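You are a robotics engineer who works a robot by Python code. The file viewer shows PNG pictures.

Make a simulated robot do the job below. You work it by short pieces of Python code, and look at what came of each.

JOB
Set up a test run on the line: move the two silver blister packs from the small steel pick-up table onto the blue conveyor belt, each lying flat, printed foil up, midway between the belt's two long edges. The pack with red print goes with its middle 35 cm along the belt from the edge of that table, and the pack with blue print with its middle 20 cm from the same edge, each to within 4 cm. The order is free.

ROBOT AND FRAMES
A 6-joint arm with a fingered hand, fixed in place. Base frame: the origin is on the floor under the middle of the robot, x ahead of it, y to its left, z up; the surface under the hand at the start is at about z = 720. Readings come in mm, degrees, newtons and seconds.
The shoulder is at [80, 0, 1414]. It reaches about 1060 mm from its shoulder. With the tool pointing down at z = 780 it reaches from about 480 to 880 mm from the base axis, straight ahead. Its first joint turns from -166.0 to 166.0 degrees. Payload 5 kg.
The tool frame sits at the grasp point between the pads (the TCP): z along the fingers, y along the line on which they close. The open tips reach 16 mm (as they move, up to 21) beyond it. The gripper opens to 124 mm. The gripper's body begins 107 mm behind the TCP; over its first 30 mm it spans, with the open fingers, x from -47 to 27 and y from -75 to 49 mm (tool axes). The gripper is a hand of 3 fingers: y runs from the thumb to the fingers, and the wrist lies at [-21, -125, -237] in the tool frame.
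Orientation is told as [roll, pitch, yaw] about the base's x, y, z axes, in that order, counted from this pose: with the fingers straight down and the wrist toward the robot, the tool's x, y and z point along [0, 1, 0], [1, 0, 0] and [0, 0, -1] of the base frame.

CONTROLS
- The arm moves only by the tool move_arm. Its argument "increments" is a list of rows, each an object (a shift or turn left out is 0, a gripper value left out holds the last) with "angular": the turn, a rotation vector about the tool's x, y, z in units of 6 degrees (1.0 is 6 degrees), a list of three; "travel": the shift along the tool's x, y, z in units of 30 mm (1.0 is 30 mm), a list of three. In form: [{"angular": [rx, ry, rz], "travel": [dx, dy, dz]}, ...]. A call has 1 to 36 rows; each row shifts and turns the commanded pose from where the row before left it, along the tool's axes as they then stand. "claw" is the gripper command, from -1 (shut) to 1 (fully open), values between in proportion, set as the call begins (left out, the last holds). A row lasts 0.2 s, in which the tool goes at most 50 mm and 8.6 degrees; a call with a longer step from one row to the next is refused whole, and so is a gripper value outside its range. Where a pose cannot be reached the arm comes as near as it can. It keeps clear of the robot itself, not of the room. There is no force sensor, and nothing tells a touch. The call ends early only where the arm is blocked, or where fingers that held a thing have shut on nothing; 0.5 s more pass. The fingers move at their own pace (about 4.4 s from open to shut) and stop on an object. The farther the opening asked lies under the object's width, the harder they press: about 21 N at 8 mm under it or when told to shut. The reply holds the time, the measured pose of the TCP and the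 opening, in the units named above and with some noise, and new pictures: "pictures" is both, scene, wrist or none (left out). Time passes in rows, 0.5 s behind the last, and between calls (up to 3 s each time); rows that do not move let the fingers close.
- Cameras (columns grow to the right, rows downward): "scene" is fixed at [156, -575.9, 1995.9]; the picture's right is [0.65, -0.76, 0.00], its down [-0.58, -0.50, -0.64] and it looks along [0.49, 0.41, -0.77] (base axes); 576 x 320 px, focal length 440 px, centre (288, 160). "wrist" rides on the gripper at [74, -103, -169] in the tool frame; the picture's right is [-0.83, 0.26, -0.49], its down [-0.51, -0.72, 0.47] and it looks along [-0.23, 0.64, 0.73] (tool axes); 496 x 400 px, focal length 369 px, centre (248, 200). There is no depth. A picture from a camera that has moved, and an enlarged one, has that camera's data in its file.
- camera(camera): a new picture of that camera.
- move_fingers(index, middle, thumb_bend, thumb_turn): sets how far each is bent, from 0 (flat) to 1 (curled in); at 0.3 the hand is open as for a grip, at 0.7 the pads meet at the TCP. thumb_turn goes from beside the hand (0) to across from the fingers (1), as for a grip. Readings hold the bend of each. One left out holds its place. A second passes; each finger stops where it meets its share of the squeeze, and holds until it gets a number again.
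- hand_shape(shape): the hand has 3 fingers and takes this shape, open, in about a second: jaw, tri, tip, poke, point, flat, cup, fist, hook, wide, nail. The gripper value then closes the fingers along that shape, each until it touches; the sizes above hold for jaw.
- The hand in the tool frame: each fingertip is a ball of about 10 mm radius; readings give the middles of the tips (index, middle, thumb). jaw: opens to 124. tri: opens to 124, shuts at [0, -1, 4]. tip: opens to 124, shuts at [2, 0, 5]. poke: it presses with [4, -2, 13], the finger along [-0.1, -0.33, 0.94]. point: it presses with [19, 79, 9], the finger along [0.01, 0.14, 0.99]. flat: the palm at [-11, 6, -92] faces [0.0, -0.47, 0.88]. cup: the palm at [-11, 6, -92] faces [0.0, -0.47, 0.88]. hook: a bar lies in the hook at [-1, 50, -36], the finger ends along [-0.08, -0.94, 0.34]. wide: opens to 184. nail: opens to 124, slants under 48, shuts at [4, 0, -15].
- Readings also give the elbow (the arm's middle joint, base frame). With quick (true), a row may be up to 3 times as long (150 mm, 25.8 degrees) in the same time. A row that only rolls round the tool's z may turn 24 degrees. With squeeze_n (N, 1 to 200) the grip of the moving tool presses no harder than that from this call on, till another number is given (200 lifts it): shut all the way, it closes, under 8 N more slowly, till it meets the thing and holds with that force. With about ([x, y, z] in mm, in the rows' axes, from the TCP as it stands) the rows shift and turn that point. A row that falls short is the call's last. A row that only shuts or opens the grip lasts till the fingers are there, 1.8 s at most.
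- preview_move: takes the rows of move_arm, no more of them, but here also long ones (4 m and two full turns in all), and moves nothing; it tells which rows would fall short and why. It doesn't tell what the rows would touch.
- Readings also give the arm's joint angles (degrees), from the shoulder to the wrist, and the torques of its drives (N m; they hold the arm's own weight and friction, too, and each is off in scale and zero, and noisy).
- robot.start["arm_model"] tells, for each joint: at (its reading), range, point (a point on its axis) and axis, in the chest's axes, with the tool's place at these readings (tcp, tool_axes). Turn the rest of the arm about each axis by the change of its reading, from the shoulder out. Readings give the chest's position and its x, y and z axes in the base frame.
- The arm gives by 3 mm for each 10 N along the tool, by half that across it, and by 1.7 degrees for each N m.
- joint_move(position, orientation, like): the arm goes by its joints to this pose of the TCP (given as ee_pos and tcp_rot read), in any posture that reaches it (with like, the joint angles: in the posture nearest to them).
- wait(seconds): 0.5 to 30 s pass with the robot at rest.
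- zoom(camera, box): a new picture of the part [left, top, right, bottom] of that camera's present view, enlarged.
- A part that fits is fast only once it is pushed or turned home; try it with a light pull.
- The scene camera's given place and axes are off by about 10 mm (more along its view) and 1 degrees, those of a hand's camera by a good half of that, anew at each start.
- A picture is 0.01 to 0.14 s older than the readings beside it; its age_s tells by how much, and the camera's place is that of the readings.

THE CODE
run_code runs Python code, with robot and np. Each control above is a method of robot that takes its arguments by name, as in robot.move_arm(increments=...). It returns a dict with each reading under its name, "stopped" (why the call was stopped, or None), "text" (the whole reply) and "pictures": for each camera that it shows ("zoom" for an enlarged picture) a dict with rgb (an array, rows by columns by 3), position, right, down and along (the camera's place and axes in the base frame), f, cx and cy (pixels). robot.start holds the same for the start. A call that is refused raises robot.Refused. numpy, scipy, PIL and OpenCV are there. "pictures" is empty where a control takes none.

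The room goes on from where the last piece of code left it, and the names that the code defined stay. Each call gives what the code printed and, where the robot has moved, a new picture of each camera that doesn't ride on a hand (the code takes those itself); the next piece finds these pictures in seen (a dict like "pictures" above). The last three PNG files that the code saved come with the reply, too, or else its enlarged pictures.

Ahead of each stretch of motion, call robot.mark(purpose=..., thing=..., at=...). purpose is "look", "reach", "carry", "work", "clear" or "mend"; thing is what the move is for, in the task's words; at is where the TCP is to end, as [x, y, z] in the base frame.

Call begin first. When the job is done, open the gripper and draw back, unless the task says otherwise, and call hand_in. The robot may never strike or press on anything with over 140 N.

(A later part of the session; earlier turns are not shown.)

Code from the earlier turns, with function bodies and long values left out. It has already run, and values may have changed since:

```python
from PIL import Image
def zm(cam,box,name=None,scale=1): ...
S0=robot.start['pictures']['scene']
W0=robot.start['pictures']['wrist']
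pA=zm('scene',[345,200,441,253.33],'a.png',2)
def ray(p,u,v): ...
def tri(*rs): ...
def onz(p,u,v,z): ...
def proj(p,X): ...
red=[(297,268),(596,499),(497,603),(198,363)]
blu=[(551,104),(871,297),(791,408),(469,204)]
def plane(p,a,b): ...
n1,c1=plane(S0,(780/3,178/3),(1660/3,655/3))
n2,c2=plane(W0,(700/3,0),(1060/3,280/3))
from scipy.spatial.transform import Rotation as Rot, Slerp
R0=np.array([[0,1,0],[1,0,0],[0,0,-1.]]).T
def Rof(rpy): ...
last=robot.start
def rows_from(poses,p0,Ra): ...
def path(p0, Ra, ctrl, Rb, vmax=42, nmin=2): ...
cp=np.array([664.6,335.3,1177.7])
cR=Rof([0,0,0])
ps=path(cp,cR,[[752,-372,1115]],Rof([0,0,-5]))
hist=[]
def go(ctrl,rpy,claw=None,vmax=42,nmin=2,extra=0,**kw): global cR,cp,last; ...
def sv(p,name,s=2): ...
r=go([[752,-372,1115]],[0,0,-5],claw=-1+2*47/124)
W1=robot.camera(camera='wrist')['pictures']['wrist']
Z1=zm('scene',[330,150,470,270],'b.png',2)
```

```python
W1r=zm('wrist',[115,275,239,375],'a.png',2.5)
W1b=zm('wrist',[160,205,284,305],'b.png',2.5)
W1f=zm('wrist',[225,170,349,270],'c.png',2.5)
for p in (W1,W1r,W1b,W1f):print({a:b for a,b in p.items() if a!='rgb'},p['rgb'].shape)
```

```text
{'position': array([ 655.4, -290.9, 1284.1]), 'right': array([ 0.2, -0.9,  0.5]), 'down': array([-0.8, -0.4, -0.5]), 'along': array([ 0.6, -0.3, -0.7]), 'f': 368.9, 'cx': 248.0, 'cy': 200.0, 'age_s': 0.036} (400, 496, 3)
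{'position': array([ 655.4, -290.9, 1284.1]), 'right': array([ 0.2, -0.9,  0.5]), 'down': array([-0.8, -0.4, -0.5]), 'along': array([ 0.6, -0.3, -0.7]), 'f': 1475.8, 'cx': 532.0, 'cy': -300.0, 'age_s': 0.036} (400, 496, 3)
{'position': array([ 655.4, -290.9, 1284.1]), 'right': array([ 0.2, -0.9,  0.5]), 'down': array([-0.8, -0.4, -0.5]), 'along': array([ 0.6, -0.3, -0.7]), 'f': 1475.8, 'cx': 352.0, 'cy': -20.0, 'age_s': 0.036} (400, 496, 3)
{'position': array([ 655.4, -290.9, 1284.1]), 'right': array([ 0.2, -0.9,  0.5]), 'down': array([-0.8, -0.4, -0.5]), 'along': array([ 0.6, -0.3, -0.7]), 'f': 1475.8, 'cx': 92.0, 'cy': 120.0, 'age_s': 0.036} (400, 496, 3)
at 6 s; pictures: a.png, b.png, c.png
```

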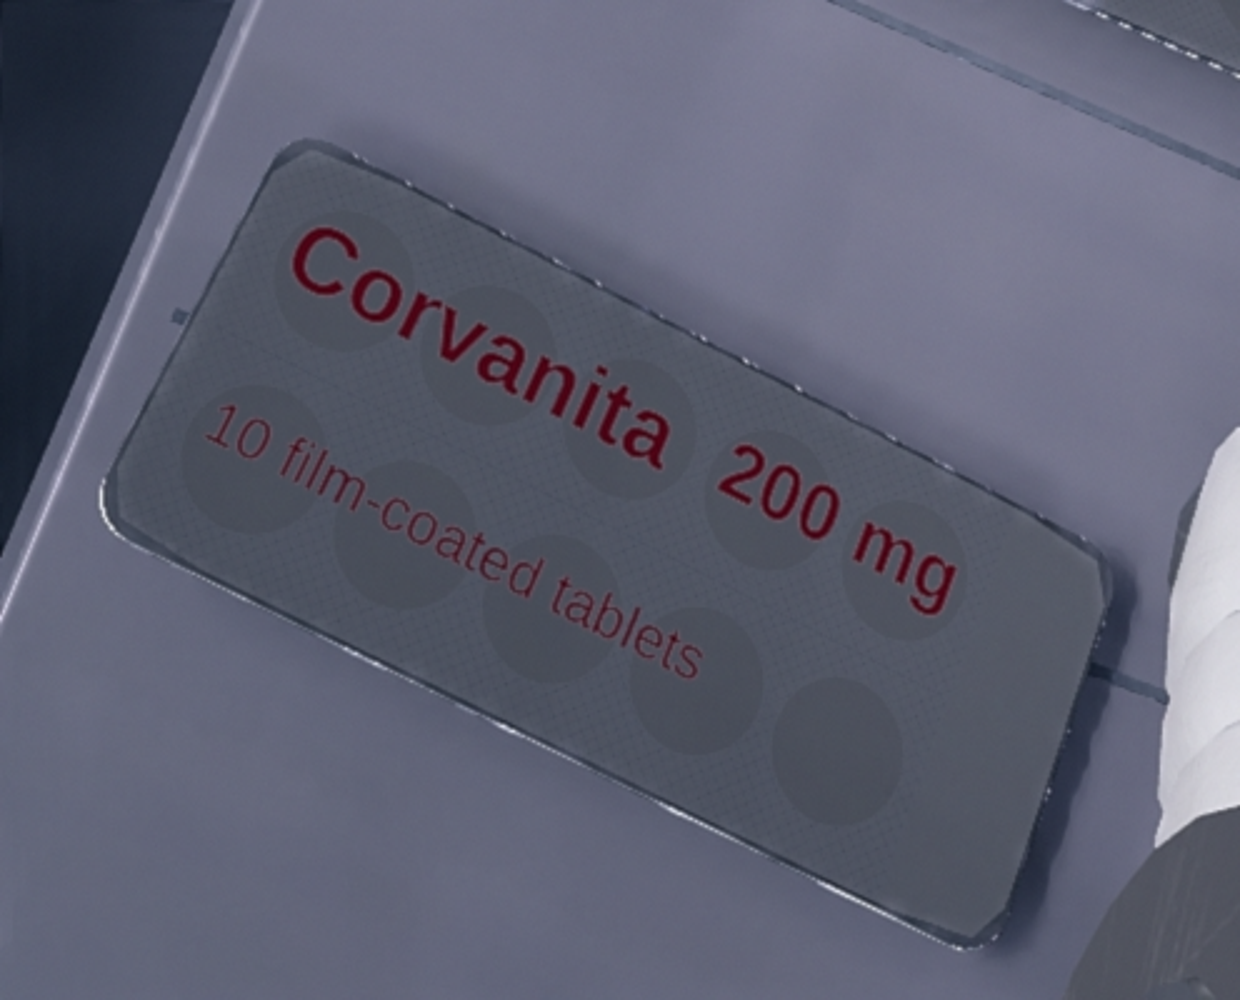

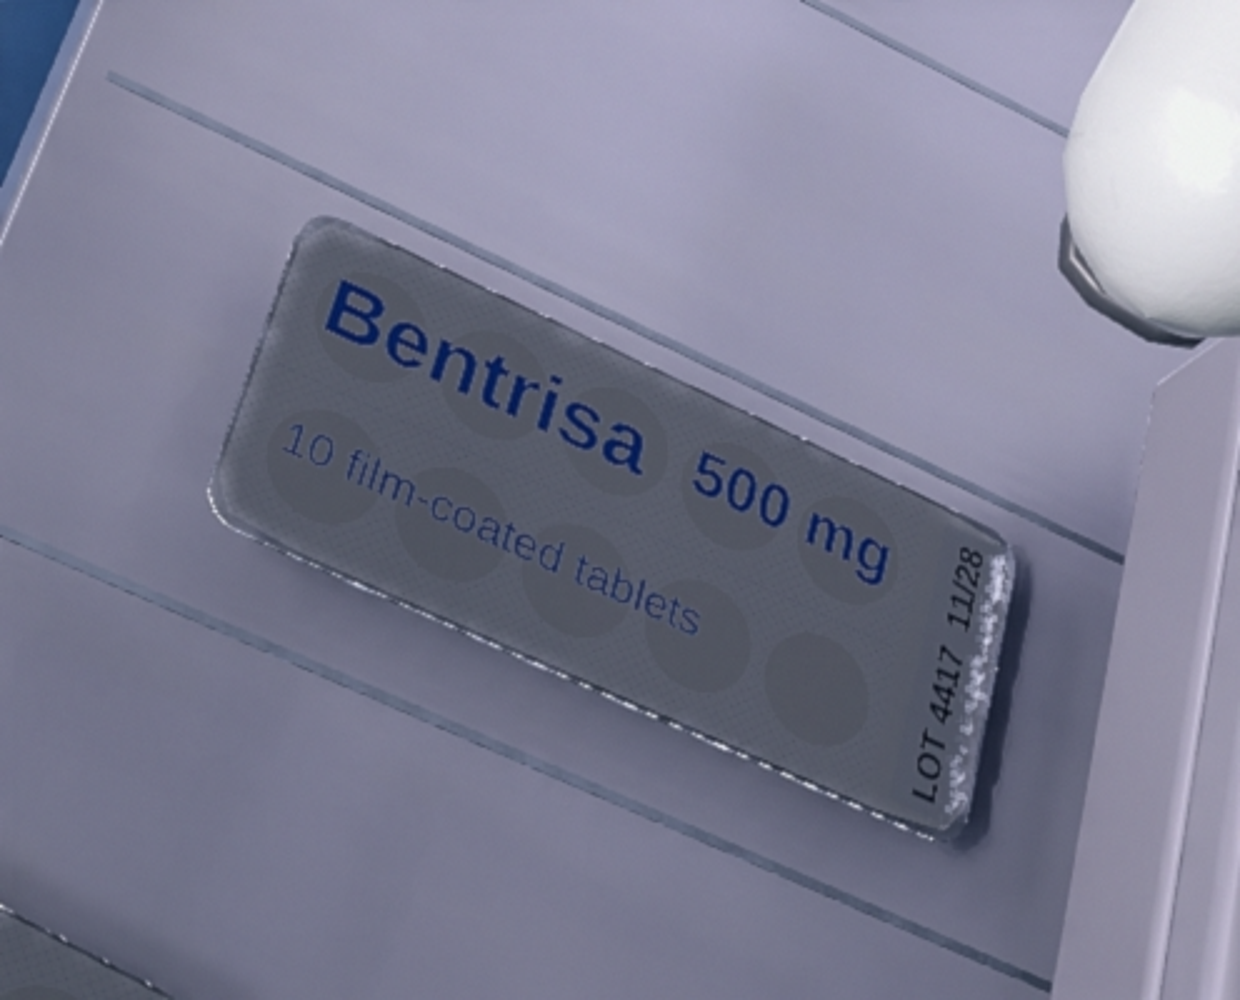

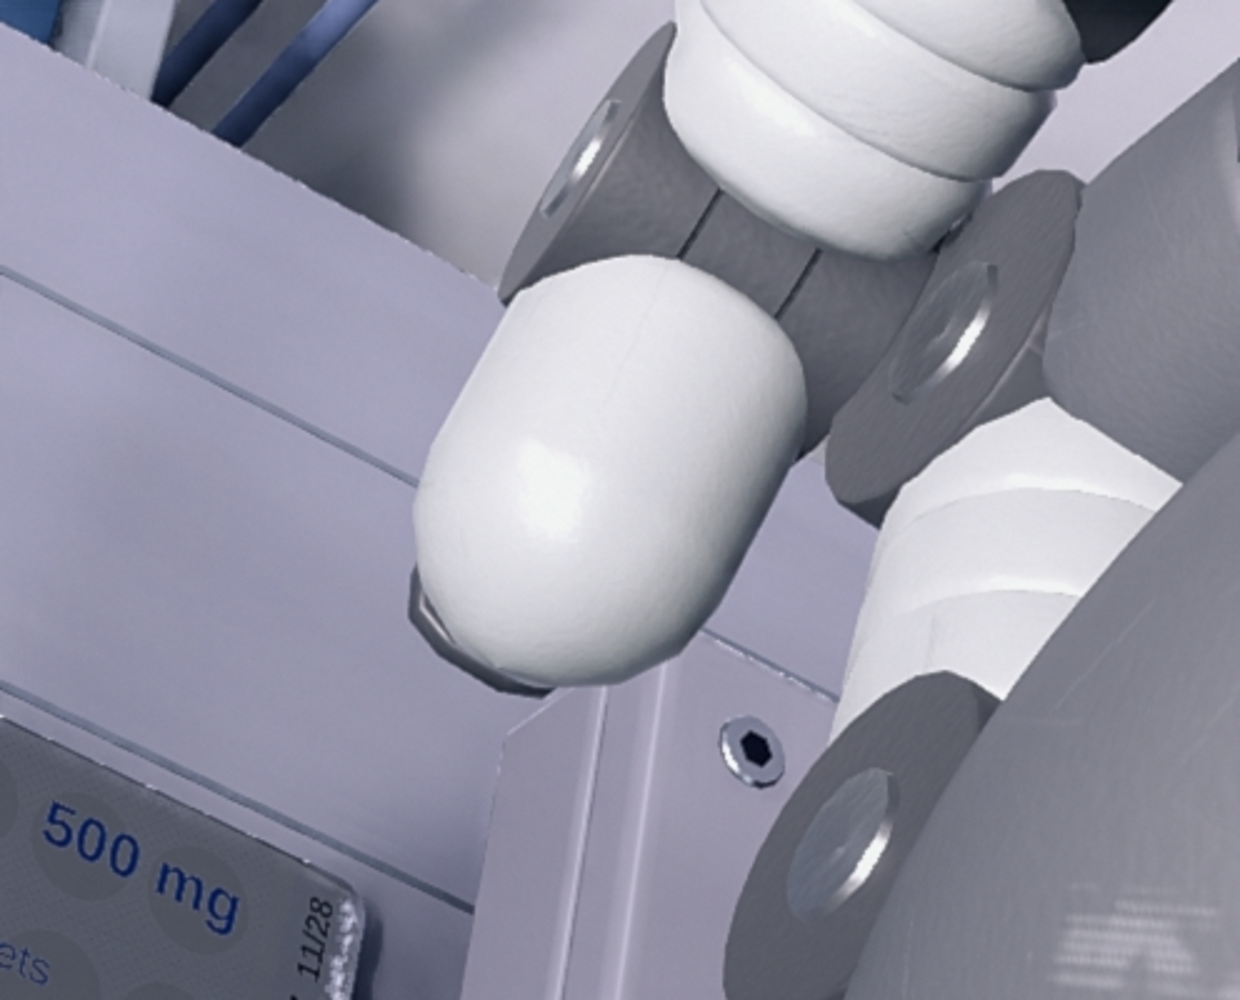

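```python
import cv2
from scipy.optimize import least_squares
def nrm(p,u,v,s=1): return np.array([(u/s-p['cx'])/p['f'],(v/s-p['cy'])/p['f']])
def axes(p):
    M=np.array([p['right'],p['down'],p['along']]).T
    U,_,V=np.linalg.svd(M);return U@V
def corr(p,d):
    M=axes(p);q=dict(p);q['position']=p['position']+M@d[:3];M=M@Rot.from_rotvec(d[3:6],degrees=True).as_matrix()
    q['right'],q['down'],q['along']=M.T;return q
def chroma(p,col):
    a=p['rgb'].astype(np.float32)+8
    c=np.log(a[...,0]/a[...,1]) if col=='r' else np.log(a[...,2]/a[...,0])
    return c
def rect(p,cs,col,s):
    H=cv2.getPerspectiveTransform(np.float32([[0,0],[410,0],[410,180],[0,180]]),np.float32(cs)/s-.5)
    return H,cv2.GaussianBlur(cv2.warpPerspective(chroma(p,col),H,(410,180),flags=cv2.WARP_INVERSE_MAP|cv2.INTER_CUBIC),(0,0),2.5)
KP=np.float32([[40,45],[330,50],[240,120],[40,120]])
def mapH(H,P): return cv2.perspectiveTransform(np.float64(P)[None],np.float64(H))[0]
redW=[(298,124),(1125.5,560),(988.6,963.5),(82,522)];bluW=[(305,203),(1021,536),(962,855),(199,513)]
REF={'r':rect(W1r,redW,'r',2.5),'b':rect(W1b,bluW,'b',2.5)}
def match(p,cs,col,s):
    H,im=rect(p,cs,col,s);A=np.eye(2,3,dtype=np.float32)
    cc,A=cv2.findTransformECC(REF[col][1][15:-15,15:-15].copy(),im[15:-15,15:-15].copy(),A,cv2.MOTION_AFFINE,(3,200,1e-6),None,5)
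    P=(KP-15)@A[:,:2].T+A[:,2]+15;print('ecc',col,round(cc,3),(P-KP).ravel())
    return mapH(H,P)+.5
obs=[] # name, cam kind, picture, normalized, sigma(rad)
def add(n,k,p,u,v,s=1,sig=.3): obs.append((n,k,p,nrm(p,u,v,s),sig/400))
for col,pw,cs in (('r',W1r,red),('b',W1b,blu)):
    for i,q in enumerate(mapH(REF[col][0],KP)+.5): add(col+str(i),'w',pw,*q,1,.15)
    for i,q in enumerate(match(pA,cs,col,2)): add(col+str(i),'s',pA,*q,1,.12)
def zp(box):
    s=min(576/(box[2]-box[0]),320/(box[3]-box[1]));q=dict(S0);q['f']=S0['f']*s
    q['cx']=288+(288-(box[0]+box[2])/2)*s;q['cy']=160+(160-(box[1]+box[3])/2)*s;return q
Sb=zp([290,110,450,230]);Sa=zp([150,50,300,150])
add('hex','w',W1f,756,749,2.5);add('hex','s',pA,1021,237,2)
add('T1','w',W1b,108,76,2.5);add('T1','s',pA,485,49,2)
add('T2','w',W1,468,770,3,.5);add('T2','s',pA,370,186,2)
add('Tc','w',W1,573,463,3,.6);add('Tc','s',Sb,735,403,2)
add('B1','w',W1,496,371,3,.5);add('B1','s',Sb,719,342,2)
add('B2','w',W1,271,247,3,.5);add('B2','s',Sb,576,259,2)
add('B3','w',W1,17,106,3,.5);add('B3','s',Sb,440,180,2)
add('cor','w',W1,741,457,3,.6);add('cor','s',Sb,912,414,2)
add('nut','w',W1,123,1090,3,.6);add('nut','s',Z1,258,611,2)
for n,w,s in [('B10',(229,145),(425,63)),('B9',(411,262),(537,128)),('B8',(578,371),(654,197)),('B7',(734,471),(778,269)),('scr',(379,600),(400,349)),('c1',(42,711),(286,521)),('j1',(273,486),(340,271)),('j2',(467,252),(576,111))]:
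    add(n,'w',W0,*w,3,.5);add(n,'s',Sa,*s,2)
add('c2','w',W0,582,986,3,.5);add('c2','s',S0,707,518,3,.6)
def BA(verbose=True):
    names=sorted({o[0] for o in obs});X0=[]
    for n in names:
        X0.append(tri(*[(o[2]['position'],(lambda d:d/np.linalg.norm(d))(axes(o[2])@np.r_[o[3],1])) for o in obs if o[0]==n])[0])
    AX=[axes(o[2]) for o in obs]
    def res(x):
        D={'s':x[:6],'w':x[6:12]};RR={k:Rot.from_rotvec(d[3:],degrees=True).as_matrix() for k,d in D.items()}
        X=dict(zip(names,x[12:].reshape(-1,3)));r=[]
        for (n,k,p,m,sg),M in zip(obs,AX):
            c=RR[k].T@(M.T@(X[n]-p['position'])-D[k][:3]);r+=list((c[:2]/c[2]-m)/sg)
        r+=list(x[:6]/[8,8,14,.8,.8,.8])+list(x[6:12]/[4,4,7,.5,.5,.5])
        for g,sg in (('rb',.3),('T',.5),('B',.7)):
            z=np.array([X[n][2] for n in names if n[0] in g]);r+=list((z-z.mean())/sg)
        return np.array(r)
    s=least_squares(res,np.r_[np.zeros(12),np.ravel(X0)],method='lm')
    sd=np.sqrt(np.diag(np.linalg.inv(s.jac.T@s.jac)))
    X=dict(zip(names,s.x[12:].reshape(-1,3)))
    with np.printoptions(precision=2):print('cost',2*s.cost,len(s.fun)-len(s.x),s.x[:12],sd[:12])
    if verbose:
        for i,n in enumerate(names):print(n,X[n],sd[12+3*i:15+3*i],np.concatenate([s.fun[2*j:2*j+2] for j,o in enumerate(obs) if o[0]==n]))
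    return s.x[:6],s.x[6:12],X
ds,dw,X=BA()
tip=np.array(last['ee_pos'])+Rof(last['tcp_rot'])@np.array(last['fingertips'][0])
print(proj(W1f,tip)*2.5,proj(corr(W1f,dw),tip)*2.5)
```

```text
ecc r 0.979 [ 4.6 -2.   3.9  1.   2.1  1.   2.4 -1.1]
ecc b 0.99 [-0.8 -1.2  1.2  2.  -0.   0.5 -1.4 -1.7]
cost 11.34921674273485 44 [  1.62   2.35 -20.92   0.07  -0.23   0.26  -1.41  -0.68   2.36   0.14
   0.2    0.04] [5.46 5.39 5.85 0.27 0.26 0.12 3.76 3.71 6.25 0.31 0.27 0.18]
B1 [1010.  -293.1  926.7] [6.  5.1 6.1] [-0.1 -0.1  0.1  0.2]
B10 [1012.3  606.9  926.7] [6.7 5.6 6.1] [-0.   0.   0.1 -0.1]
B2 [1010.1 -193.   926.6] [6.  5.1 6.1] [ 0.1  0.1 -0.2 -0.2]
B3 [1010.6  -93.   926.7] [6.1 5.3 6.1] [-0.2  0.2  0.5 -0.4]
B7 [1011.8  306.8  926.6] [6.3 5.5 6. ] [ 0. -0. -0.  0.]
B8 [1011.6  407.1  926.6] [6.4 5.4 6.1] [ 0.1 -0.  -0.2 -0. ]
B9 [1012.4  507.1  926.7] [6.6 5.5 6.1] [-0.   0.   0.  -0.1]
T1 [ 861.  -336.2  970.6] [5.7 4.8 6.3] [ 0.1  0.1 -0.3 -0.5]
T2 [ 810.8 -338.3  970.8] [5.6 4.7 6.3] [-0.7 -0.1  1.4  0.7]
Tc [ 943.5 -333.1  970.6] [6.2 4.9 6.3] [ 0.7 -0.  -0.9 -0.3]
b0 [ 844.8 -366.   976.4] [5.6 4.8 5.9] [ 0.   0.  -0.1 -0. ]
b1 [ 844.  -425.3  976.4] [5.6 4.9 5.9] [ 0.  -0.  -0.1  0.1]
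b2 [ 829.8 -406.7  976.4] [5.5 4.8 5.9] [-0.  -0.  -0.   0.1]
b3 [ 829.9 -366.   976.4] [5.6 4.7 5.9] [-0.1 -0.   0.2  0.2]
c1 [795.2 546.  728.6] [6.8 5.5 6.9] [ 0.2 -0.3 -0.6  0.5]
c2 [791.8 224.8 726.4] [6.5 5.5 6.6] [-0.1  0.1  0.2 -0.2]
cor [1024.6 -407.   939.8] [6.6 5.4 6.7] [ 0.  -0.1 -0.   0.2]
hex [ 865.6 -464.3 1012.4] [5.6 5.  5.9] [-0.1  0.1  0.2 -0.4]
j1 [840.3 487.5 939.9] [6.2 5.  6.2] [-0.1  0.2  0.3 -0.5]
j2 [1027.3  486.4  940.4] [6.7 5.5 6.4] [ 0.1 -0.2 -0.1  0.3]
nut [ 738.6 -293.3  727.9] [6.3 4.9 8.2] [-0.2  0.   0.4 -0. ]
r0 [ 768.4 -345.7  976.3] [5.4 4.5 5.9] [ 0.1  0.  -0.2 -0.1]
r1 [ 761.2 -404.4  976.3] [5.4 4.7 5.9] [ 0.1 -0.  -0.4 -0. ]
r2 [ 749.2 -384.6  976.4] [5.3 4.6 5.9] [-0.1 -0.   0.3  0.1]
r3 [ 753.4 -343.9  976.4] [5.4 4.5 5.9] [ 0.1 -0.  -0.3  0.1]
scr [828.7 428.5 922.4] [6.1 5.  6.1] [-0.1  0.1  0.1 -0.2]
[524.4 452.5] [538.7 474.7]
at 6 s; pictures: none, as the robot has not moved
```

```python
from PIL import ImageDraw
W1t=zm('wrist',[195,290,319,390],'a.png',2.5)
Image.fromarray(W0['rgb']).crop((245,160,335,232)).resize((1080,864),Image.BICUBIC).save('b.png')
st=robot.start
for i in range(3):
    t=np.array(st['ee_pos'])+Rof(st['tcp_rot'])@np.array(st['fingertips'][i])
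    print(i,(proj(corr(W0,dw),t)-[245,160])*12,proj(corr(Sa,ds),t)*2)
t=np.array(last['ee_pos'])+Rof(last['tcp_rot'])@np.array(last['fingertips'][2]);print(proj(corr(W1t,dw),t)*2.5,np.linalg.norm(t-W1t['position']))
for r_,p in ((st,W0),(last,W1),(last,last['pictures']['wrist'])):
    R=Rof(r_['tcp_rot']);print(R.T@(p['position']-r_['ee_pos']),np.round(R.T@axes(p),4).tolist())
```

```text
0 [294.2 309.6] [286.6 135.1]
1 [626.8 529.1] [322.3 157.6]
2 [-369.6 3193.5] [ 50.2 297.2]
[571.2 373.9] 182.22694404163565
[  73.2 -102.1 -167.7] [[-0.8298, -0.5076, -0.2318], [0.2604, -0.7196, 0.6437], [-0.4935, 0.4737, 0.7294]]
[  73.  -103.5 -169.1] [[-0.8296, -0.5076, -0.2326], [0.2611, -0.7209, 0.642], [-0.4935, 0.4719, 0.7306]]
[  73.  -103.5 -169.1] [[-0.8296, -0.5076, -0.2326], [0.2611, -0.7209, 0.642], [-0.4935, 0.4719, 0.7306]]
at 6 s; pictures: a.png, b.png
```

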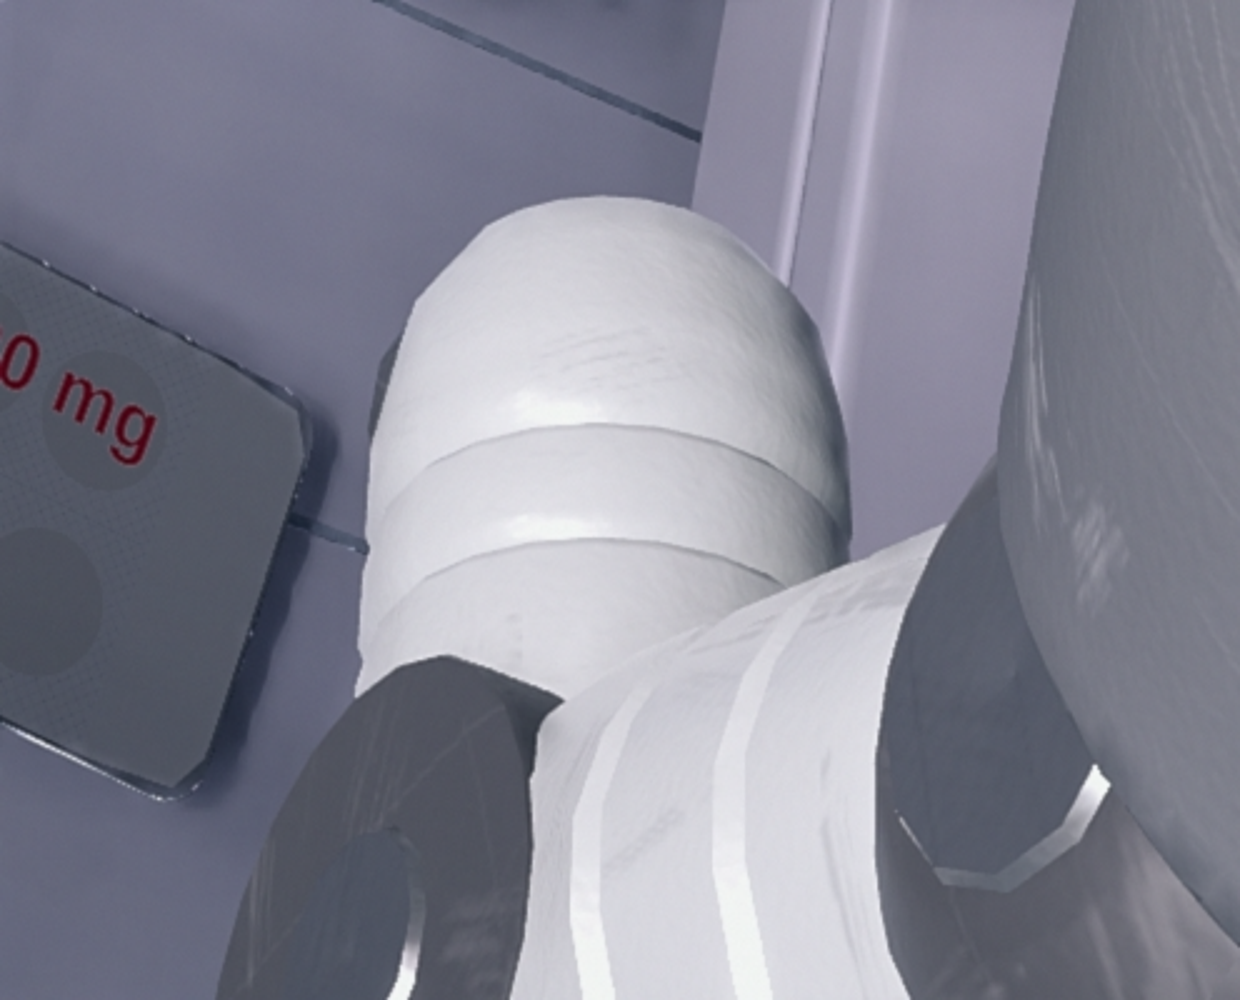

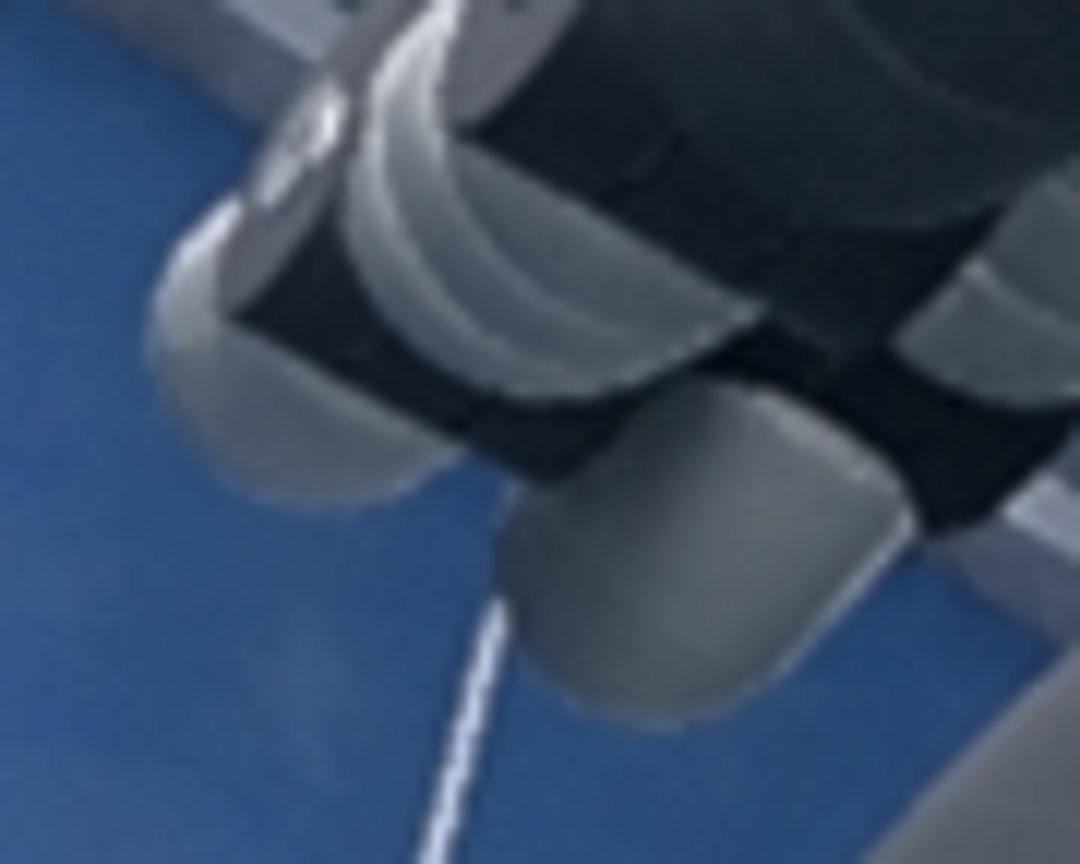

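```python
known=[]
def addk(r_,i,k,p,u,v,s,sig): known.append((np.array(r_['ee_pos'])+Rof(r_['tcp_rot'])@np.array(r_['fingertips'][i]),k,p,nrm(p,u,v,s),sig/400))
addk(st,0,'w',W0,245+330/12,160+335/12,1,1.2);addk(st,1,'w',W0,245+660/12,160+562/12,1,1.2)
addk(last,0,'w',W1f,578,520,2.5,1.5);addk(last,2,'w',W1t,605,410,2.5,1.8)
addk(st,0,'s',Sa,288,136,2,.6);addk(st,1,'s',Sa,323,158,2,.5);addk(st,2,'s',Sa,49,300,2,.5)
def BA(verbose=True):
    names=sorted({o[0] for o in obs});X0=[]
    for n in names:
        X0.append(tri(*[(o[2]['position'],(lambda d:d/np.linalg.norm(d))(axes(o[2])@np.r_[o[3],1])) for o in obs if o[0]==n])[0])
    al=obs+known;AX=[axes(o[2]) for o in al]
    def res(x):
        D={'s':x[:6],'w':x[6:12]};RR={k:Rot.from_rotvec(d[3:],degrees=True).as_matrix() for k,d in D.items()}
        X=dict(zip(names,x[12:].reshape(-1,3)));r=[]
        for (n,k,p,m,sg),M in zip(al,AX):
            c=RR[k].T@(M.T@((X[n] if isinstance(n,str) else n)-p['position'])-D[k][:3]);r+=list((c[:2]/c[2]-m)/sg)
        r+=list(x[:6]/[8,8,14,.8,.8,.8])+list(x[6:12]/[4,4,7,.5,.5,.5])
        for g,sg in (('rb',.3),('T',.5),('B',.7)):
            z=np.array([X[n][2] for n in names if n[0] in g]);r+=list((z-z.mean())/sg)
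        return np.array(r)
    s=least_squares(res,np.r_[np.zeros(12),np.ravel(X0)],method='lm')
    sd=np.sqrt(np.diag(np.linalg.inv(s.jac.T@s.jac)))
    X=dict(zip(names,s.x[12:].reshape(-1,3)))
    with np.printoptions(precision=2):print('cost',2*s.cost,len(s.fun)-len(s.x),s.x[:12],sd[:12],s.fun[2*len(obs):2*len(al)])
    if verbose:
        for i,n in enumerate(names):print(n,X[n],sd[12+3*i:15+3*i],np.concatenate([s.fun[2*j:2*j+2] for j,o in enumerate(obs) if o[0]==n]))
    return s.x[:6],s.x[6:12],X
ds,dw,X=BA()
def packpose(p,cs,s,z):
    P=np.array([onz(p,u/s,v/s,z) for u,v in cs])
    print(P.mean(0),[round(float(np.linalg.norm(P[i]-P[(i+1)%4])),1) for i in range(4)],np.degrees(np.arctan2(*(P[0]-P[1]+P[3]-P[2])[[1,0]]))-90);return P
zt=X['r0'][2]
packpose(corr(W1r,dw),redW,2.5,zt);packpose(corr(W1b,dw),bluW,2.5,zt);packpose(corr(pA,ds),red,2,zt);packpose(corr(pA,ds),blu,2,zt);
```

```text
cost 13.998178120499405 58 [  2.35   1.82 -17.79   0.1   -0.3    0.24  -3.05  -2.4    3.05   0.15
   0.14  -0.01] [4.59 4.64 2.99 0.22 0.21 0.09 0.93 1.09 1.46 0.25 0.21 0.15] [-0.08  0.46  0.11 -0.1  -0.46 -1.02  0.3   0.46 -0.17  0.13 -0.02  0.32
  0.31 -0.29]
B1 [1011.4 -290.5  925.9] [2.  1.4 2. ] [-0.1 -0.1  0.2  0.3]
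B10 [1013.4  609.7  925.8] [2.6 2.1 2. ] [-0.   0.   0.1 -0.1]
B2 [1011.5 -190.4  925.8] [2.  1.5 2. ] [ 0.1  0.1 -0.2 -0.2]
B3 [1011.9  -90.4  925.9] [2.1 1.8 2. ] [-0.2  0.2  0.5 -0.4]
B7 [1013.   309.5  925.8] [2.2 1.7 1.9] [ 0.  0. -0. -0.]
B8 [1012.8  409.9  925.8] [2.3 1.7 1.9] [ 0.1 -0.  -0.2 -0. ]
B9 [1013.5  509.8  925.8] [2.4 1.8 2. ] [-0.   0.   0.  -0.1]
T1 [ 862.1 -333.8  970.3] [2.  1.  2.7] [ 0.1  0.1 -0.3 -0.5]
T2 [ 812.  -336.   970.5] [1.7 1.  2.7] [-0.7 -0.1  1.4  0.7]
Tc [ 944.6 -330.6  970.2] [2.6 1.2 2.7] [ 0.7 -0.  -0.9 -0.2]
b0 [ 846.  -363.6  976.1] [1.6 1.  2.1] [ 0.   0.  -0.1 -0.1]
b1 [ 845.2 -422.9  976.1] [1.6 1.3 2.1] [ 0.  -0.  -0.1  0. ]
b2 [ 831.1 -404.3  976.1] [1.5 1.2 2.1] [-0.  -0.  -0.   0.1]
b3 [ 831.1 -363.7  976.1] [1.6 1.  2.1] [-0.1 -0.   0.2  0.2]
c1 [796.1 548.6 727.9] [2.8 2.2 3.7] [ 0.3 -0.3 -0.7  0.6]
c2 [793.1 227.3 725.6] [2.7 2.1 3.6] [-0.   0.1  0.2 -0.2]
cor [1025.6 -404.3  939.5] [3.4 1.7 3.4] [ 0.  -0.1 -0.   0.2]
hex [ 866.9 -461.8 1012.1] [1.8 1.5 2.2] [-0.1  0.2  0.3 -0.5]
j1 [841.5 490.1 939. ] [2.1 1.5 2.5] [-0.1  0.3  0.3 -0.5]
j2 [1028.4  489.2  939.5] [2.8 1.8 2.5] [ 0.1 -0.1 -0.1  0.3]
nut [ 739.7 -291.   728.5] [2.4 1.4 5.2] [-0.2  0.   0.3 -0. ]
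r0 [ 769.6 -343.4  976.1] [1.3 0.9 2.1] [ 0.1  0.  -0.2 -0.1]
r1 [ 762.6 -402.1  976. ] [1.3 1.1 2.1] [ 0.1 -0.  -0.3 -0. ]
r2 [ 750.5 -382.3  976.1] [1.3 1.  2.1] [-0.1 -0.   0.3  0.1]
r3 [ 754.7 -341.7  976.1] [1.3 0.8 2.1] [ 0.1 -0.  -0.3  0.1]
scr [829.9 431.  921.5] [2.  1.3 2.2] [-0.1  0.1  0.1 -0.2]
[ 757.2 -375.7  976.1] [83.5, 35.8, 83.6, 36.2] -5.850960183809249
[ 837.1 -397.7  976.1] [84.1, 36.7, 84.0, 35.6] 0.06474723482516254
[ 757.3 -375.5  976.1] [83.8, 36.0, 84.1, 35.4] -5.394167476230336
[ 837.1 -397.7  976.1] [83.3, 37.0, 84.0, 35.8] 0.697663554099222
at 6 s; pictures: none, as the robot has not moved
```

```python
pc=corr(W1f,dw);R=Rof(last['tcp_rot']);e=np.array(last['ee_pos'])
for uv in ((410,612),(440,655),(470,672),(500,690),(545,696)):
    o,d=ray(pc,uv[0]/2.5,uv[1]/2.5);o=R.T@(o-e);d=R.T@d
    print(uv,[o+d*(x-o[0])/d[0] for x in (-2,3.2,8)])
robot.mark(purpose='reach',thing='blister pack with red print',at=[757,-376,967])
r=go([[756.8,-376.1,986]],[0,0,-5.7],vmax=30)
W2=r['pictures']['wrist'];sv(W2,'a.png',3)
W2r=zm('wrist',[170,210,344,350],'b.png',2.5)
Z2=zm('scene',[335,200,431,253.33],'c.png',2)
```

```text
(410, 612) [array([-2. , 46.3, 16.8]), array([ 3.2, 36.5,  4.6]), array([ 8. , 27.5, -6.7])]
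(440, 655) [array([-2. , 39.2, 10.1]), array([ 3.2, 29.8, -1.7]), array([  8. ,  21.2, -12.5])]
(470, 672) [array([-2. , 35.1,  4.9]), array([ 3.2, 26.1, -6.5]), array([  8. ,  17.7, -17. ])]
(500, 690) [array([-2. , 31.2, -0. ]), array([  3.2,  22.4, -11.1]), array([  8. ,  14.3, -21.3])]
(545, 696) [array([-2. , 27.6, -6.2]), array([  3.2,  19.1, -16.9]), array([  8. ,  11.2, -26.8])]
t: 7.4
ee_pos: [757.1, -375.5, 986.7]
tcp_rot: [0.2, 0.2, -5.4]
grip_width: 47.0
shape: nail
bend: [0.64, 0.93, 0.45, 1.0]
fingertips: [[3.2, 34.6, -14.0], [-12.8, -4.0, -57.5], [2.6, -33.9, -16.1]]
joint angles: [35.0, 43.2, 0.0, 66.5, 17.7, -77.2, -28.3]
joint torques: [2.08, 31.95, 0.11, 9.19, 0.7, 1.24, -0.26]
elbow: [337.7, -179.8, 1136.7]
joints allow a turn about the tool's z of: [110.0, -40.0]
chest position: [0.2, 0.6, 1413.5]
chest axes: [[1.0, 0.0, -0.0001], [0.0, 1.0, 0.0001], [0.0001, -0.0001, 1.0]] 
stopped None
at 7 s; pictures: scene, a.png, b.png, c.png
```

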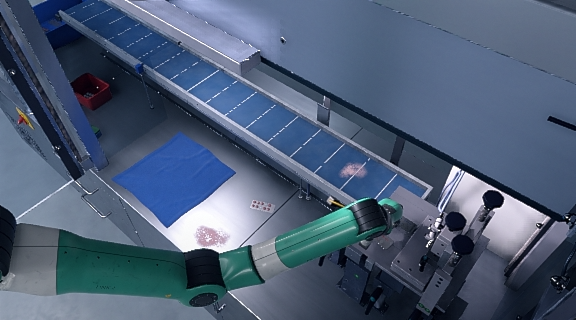

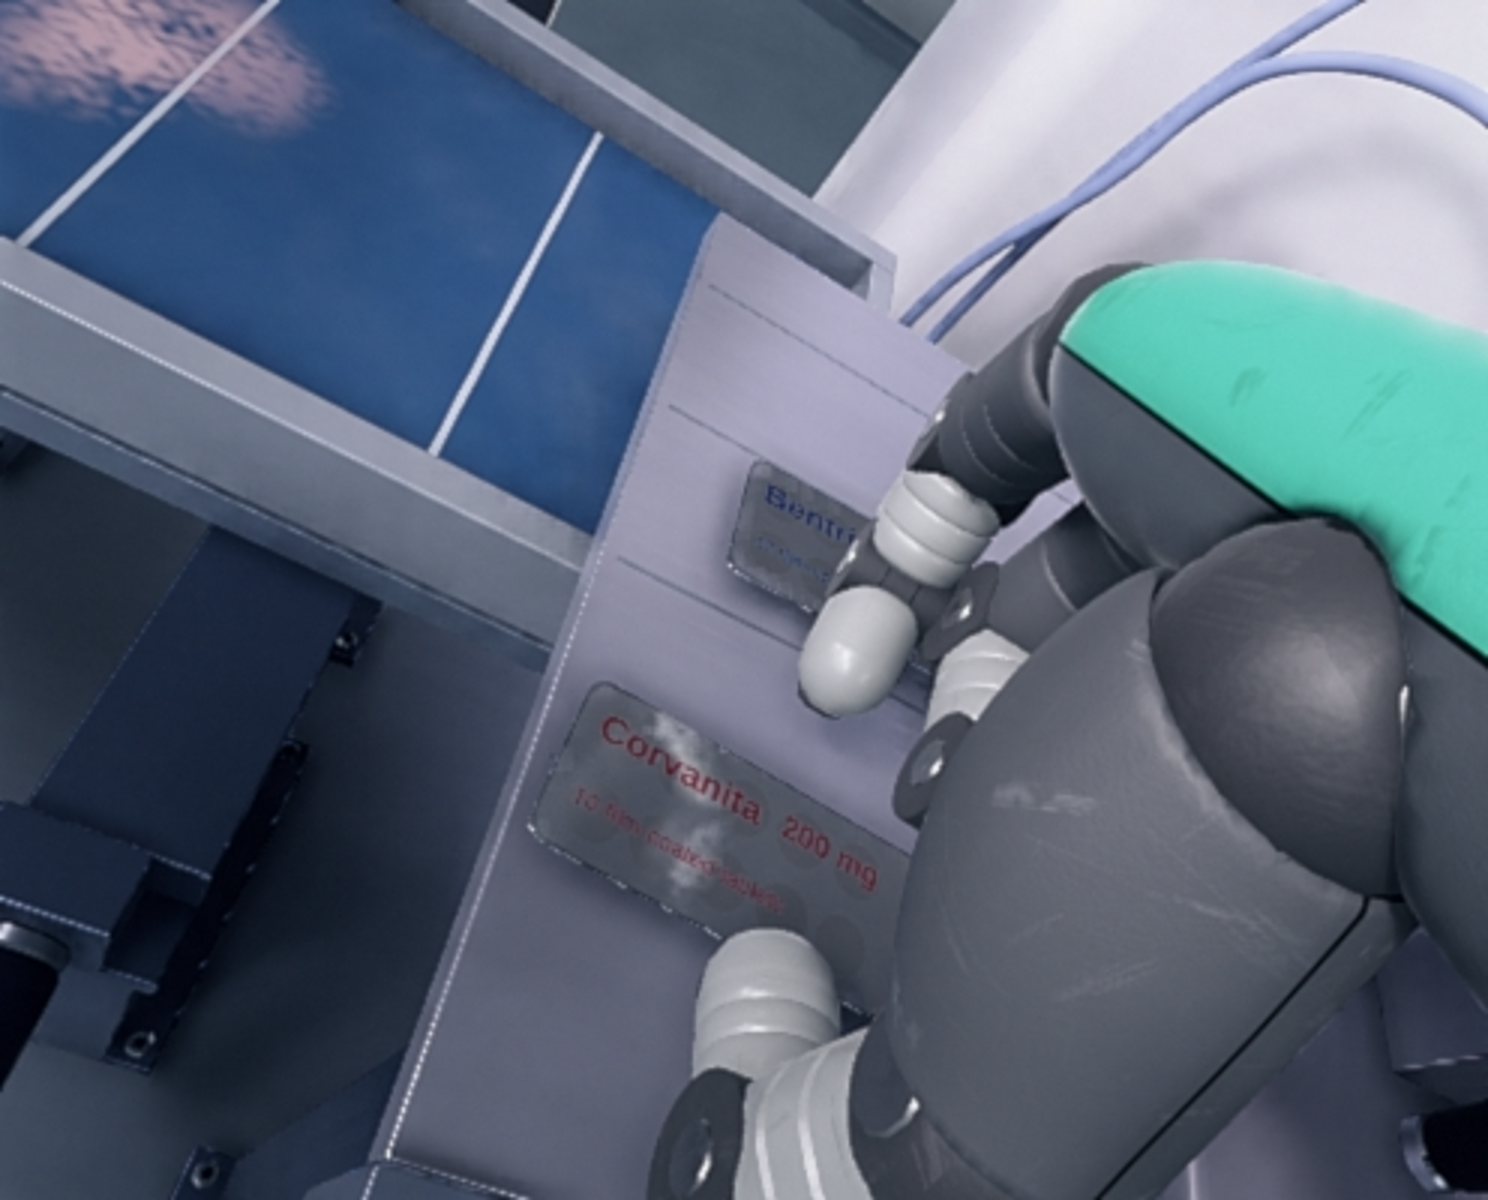

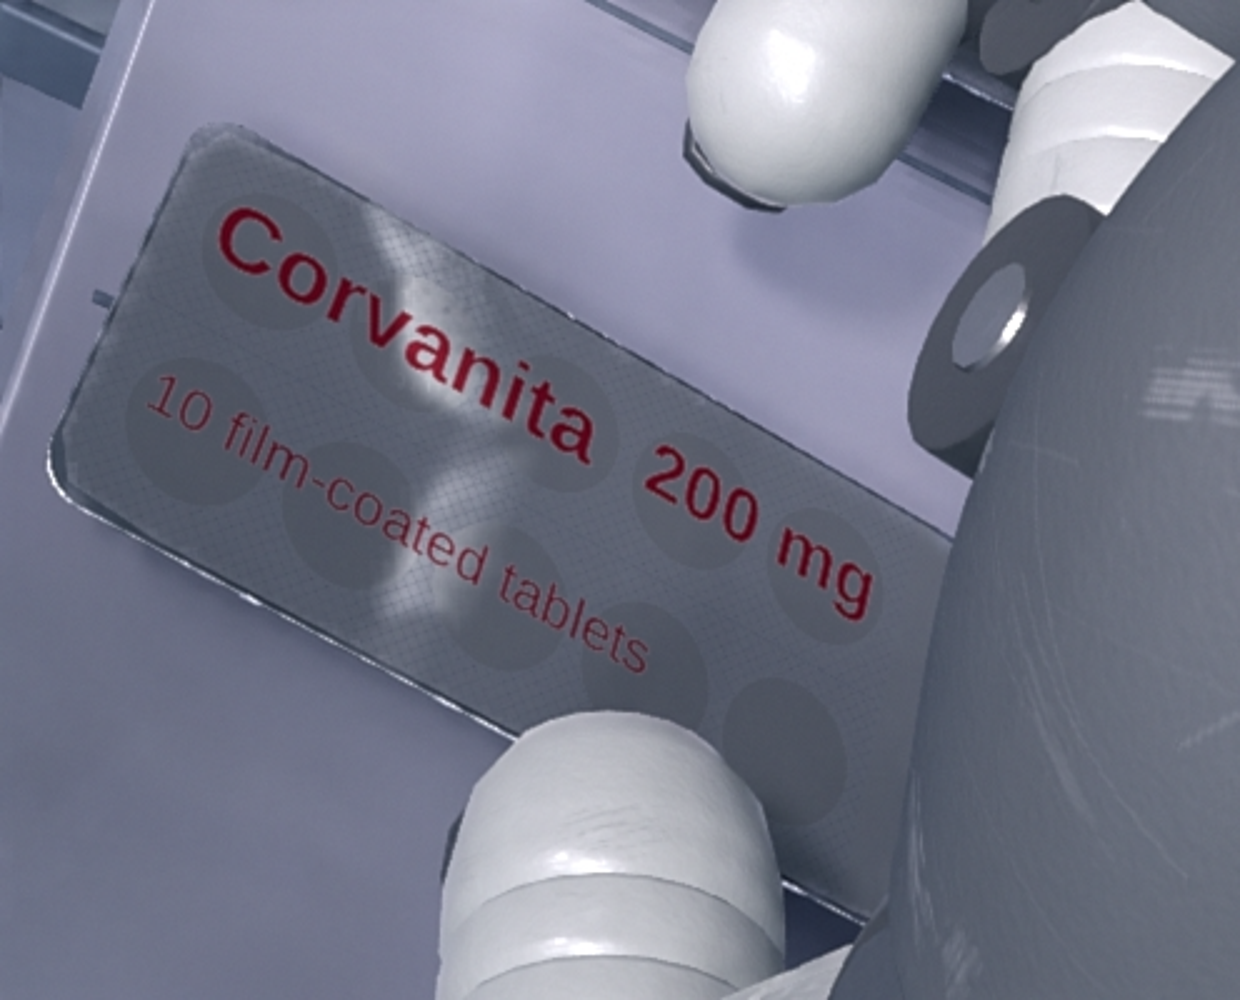

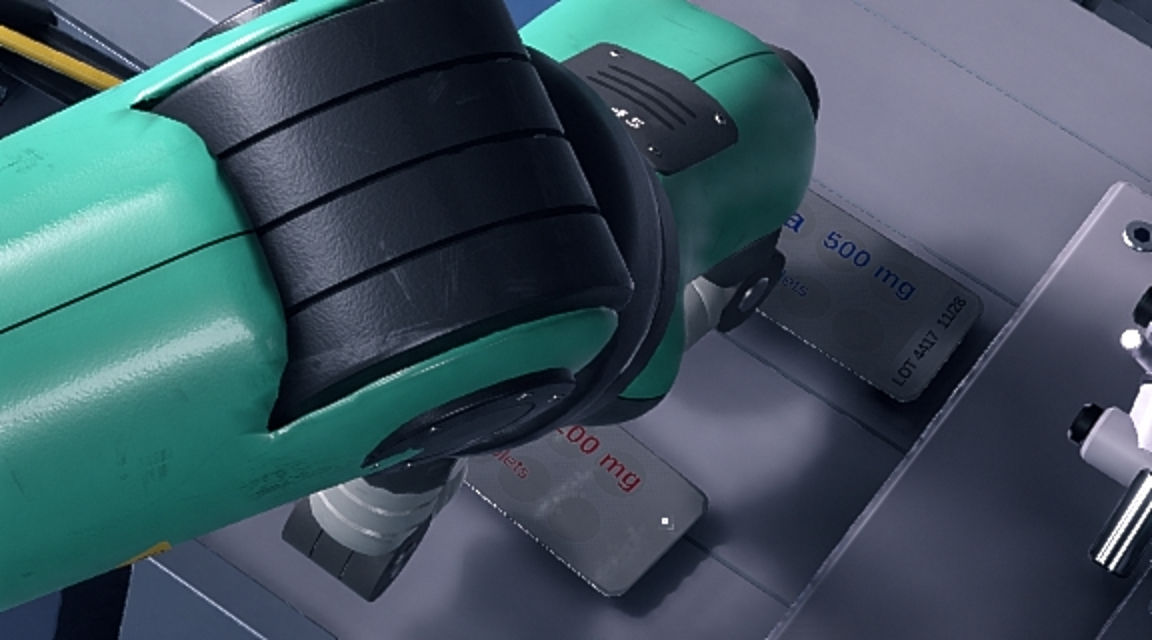

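```python
Pr=packpose(corr(W1r,dw),redW,2.5,zt)
cs=[proj(corr(W2r,dw),P) for P in Pr];print(np.array(cs)*2.5)
for i,q in enumerate(match(W2r,cs,'r',1)): add('r'+str(i),'w',W2r,*q,1,.4)
add('T1','w',W2,670,406,3,.6);add('T2','w',W2,618,557,3,.6);add('B1','w',W2,601,134,3,.6)
add('T3','w',W2r,93,296,2.5,.4);add('T3','w',W1r,173,316,2.5,.3)
ds,dw,X=BA()
zt=X['r0'][2];Pr=packpose(corr(W1r,dw),redW,2.5,zt);Pb=packpose(corr(W1b,dw),bluW,2.5,zt)
R=Rof(last['tcp_rot']);e=np.array(last['ee_pos']);print((Pr-e)@R, R.T@(W2r['position']-e),R.T@(W2['position']-e))
```

```text
[ 757.2 -375.7  976.1] [83.5, 35.8, 83.6, 36.2] -5.850960183809249
[[ 220.6  113.2]
 [1025.1  578.3]
 [ 953.8  967.9]
 [  42.2  488.8]]
ecc r 0.994 [-3.9 -0.4 -1.9  0.1 -2.5  0.3 -3.9 -0. ]
cost 42.95100560530537 74 [  8.24   4.81 -15.18   0.24  -0.58   0.22  -1.38  -1.89   3.96   0.27
  -0.26   0.09] [3.96 2.88 2.3  0.12 0.18 0.07 0.6  0.5  1.3  0.08 0.12 0.11] [ 0.07  0.37  0.48 -0.14 -0.53 -1.08 -0.19  0.72  0.07  0.19  0.22  0.36
  0.39 -0.33]
B1 [1010.4 -289.1  927.1] [1.8 1.  1.5] [ 0.4 -0.5  0.5  0.1 -0.9  0.7]
B10 [1012.2  611.8  926.9] [2.  1.5 1.6] [-0.1  0.   0.3  0. ]
B2 [1010.5 -189.   926.8] [1.8 1.1 1.6] [ 0.   0.2 -0.1 -0.4]
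B3 [1011.2  -88.9  926.9] [1.8 1.3 1.6] [-0.3  0.4  0.6 -0.8]
B7 [1011.6  311.9  926.5] [1.7 1.3 1.5] [ 0.6 -0.2 -0.7 -0.1]
B8 [1011.4  412.   926.6] [1.8 1.2 1.5] [ 0.4 -0.2 -0.5 -0. ]
B9 [1012.2  511.9  926.8] [1.9 1.3 1.6] [ 0. -0. -0.  0.]
T1 [ 862.3 -333.   970. ] [1.4 0.8 1.6] [ 0.3  0.1  0.1 -0.3 -0.5  0.1]
T2 [ 812.7 -334.1  970. ] [1.3 0.7 1.7] [-3.2 -2.1  0.9  0.   2.4  1.8]
T3 [ 763.1 -332.8  969.9] [1.1 0.7 1.7] [ 0.4  0.1 -0.4 -0.2]
Tc [ 944.6 -329.4  969.9] [1.8 1.  1.7] [ 0.5 -0.  -0.6 -0.1]
b0 [ 845.7 -362.6  976.5] [1.2 0.8 1.5] [-0. -0.  0.  0.]
b1 [ 844.9 -421.5  976.5] [1.2 0.9 1.5] [ 0.2 -0.  -0.4 -0. ]
b2 [ 830.8 -403.1  976.5] [1.2 0.9 1.5] [ 0.1 -0.  -0.2  0. ]
b3 [ 830.9 -362.7  976.6] [1.2 0.8 1.5] [-0.1 -0.1  0.3  0.3]
c1 [795.4 551.5 728.4] [2.1 1.5 3.6] [ 0.2 -0.3 -0.6  0.5]
c2 [793.2 230.3 724.4] [1.8 1.4 3.5] [-0.   0.   0.1 -0.1]
cor [1024.8 -402.4  939.6] [3.  1.3 3. ] [ 0.  -0.2 -0.1  0.3]
hex [ 866.8 -460.5 1011.9] [1.5 1.2 1.8] [-0.   0.1  0.2 -0.3]
j1 [840.6 491.5 940.1] [1.9 1.1 2.4] [-0.2  0.3  0.4 -0.6]
j2 [1027.2  491.2  940.3] [2.5 1.4 2.2] [ 0.1 -0.2 -0.1  0.4]
nut [ 739.5 -289.1  729.4] [1.6 1.  4.6] [-0.  0.  0. -0.]
r0 [ 769.7 -342.7  976.5] [1.  0.7 1.5] [-0.  -0.1  0.1 -0.   0.   0.2]
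r1 [ 762.6 -401.2  976.5] [1.  0.8 1.5] [ 0.3  0.4 -0.4 -0.1 -0.4 -0.7]
r2 [ 750.6 -381.5  976.6] [1.  0.8 1.5] [ 0.   0.3  0.4  0.2 -0.3 -0.6]
r3 [ 754.7 -341.1  976.5] [1.  0.7 1.5] [-0.  -0.1 -0.   0.2  0.1  0. ]
scr [829.2 432.7 922.1] [1.6 1.  2.1] [-0.1  0.1  0.2 -0.3]
[ 757.3 -374.9  976.5] [83.0, 35.6, 83.1, 36.1] -5.806298739281502
[ 836.8 -396.5  976.5] [83.5, 36.5, 83.4, 35.4] 0.016764253467783874
[[ 41.8  18.5  10.3]
 [-41.2  17.7  10. ]
 [-40.7 -17.9  10.1]
 [ 42.5 -17.5  10.4]] [  73.6 -104.7 -169.3] [  73.6 -104.7 -169.3]
at 7 s; pictures: none, as the robot has not moved
```

```python
obs=[o for o in obs if not(o[0]=='T2' and o[2] is W1)]
ds,dw,X=BA(False);print(X['T3'],X['r0'],X['B2'])
r=go([[756.9,-376.1,966]],[0,0,-5.8],vmax=8)
W3r=zm('wrist',[170,210,344,350],'b.png',2.5)
```

```text
cost 18.18816163826417 72 [  6.96   4.41 -16.     0.23  -0.51   0.22  -1.67  -1.89   4.02   0.27
  -0.18   0.08] [3.98 2.88 2.3  0.12 0.18 0.07 0.6  0.5  1.31 0.08 0.13 0.11] [ 0.03  0.35  0.42 -0.16 -0.52 -1.09 -0.1   0.74  0.03  0.2   0.18  0.39
  0.39 -0.31]
[ 763.4 -333.   969.3] [ 769.9 -342.9  976.1] [1010.7 -189.4  926.7]
t: 8.6
ee_pos: [757.5, -376.1, 967.6]
tcp_rot: [0.2, 0.3, -6.0]
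grip_width: 47.0
shape: nail
bend: [0.64, 0.93, 0.45, 1.0]
fingertips: [[3.2, 34.6, -14.0], [-12.8, -4.0, -57.5], [2.6, -33.9, -16.1]]
joint angles: [34.9, 42.4, 0.0, 64.9, 17.6, -74.8, -28.5]
joint torques: [1.7, 31.53, 0.14, 8.74, 0.66, 1.11, -0.14]
elbow: [332.8, -176.3, 1131.8]
joints allow a turn about the tool's z of: [110.0, -40.0]
chest position: [0.1, 0.6, 1413.5]
chest axes: [[1.0, 0.0, 0.0], [0.0, 1.0, 0.0], [0.0, 0.0, 1.0]] 
stopped None
at 9 s; pictures: scene, b.png
```

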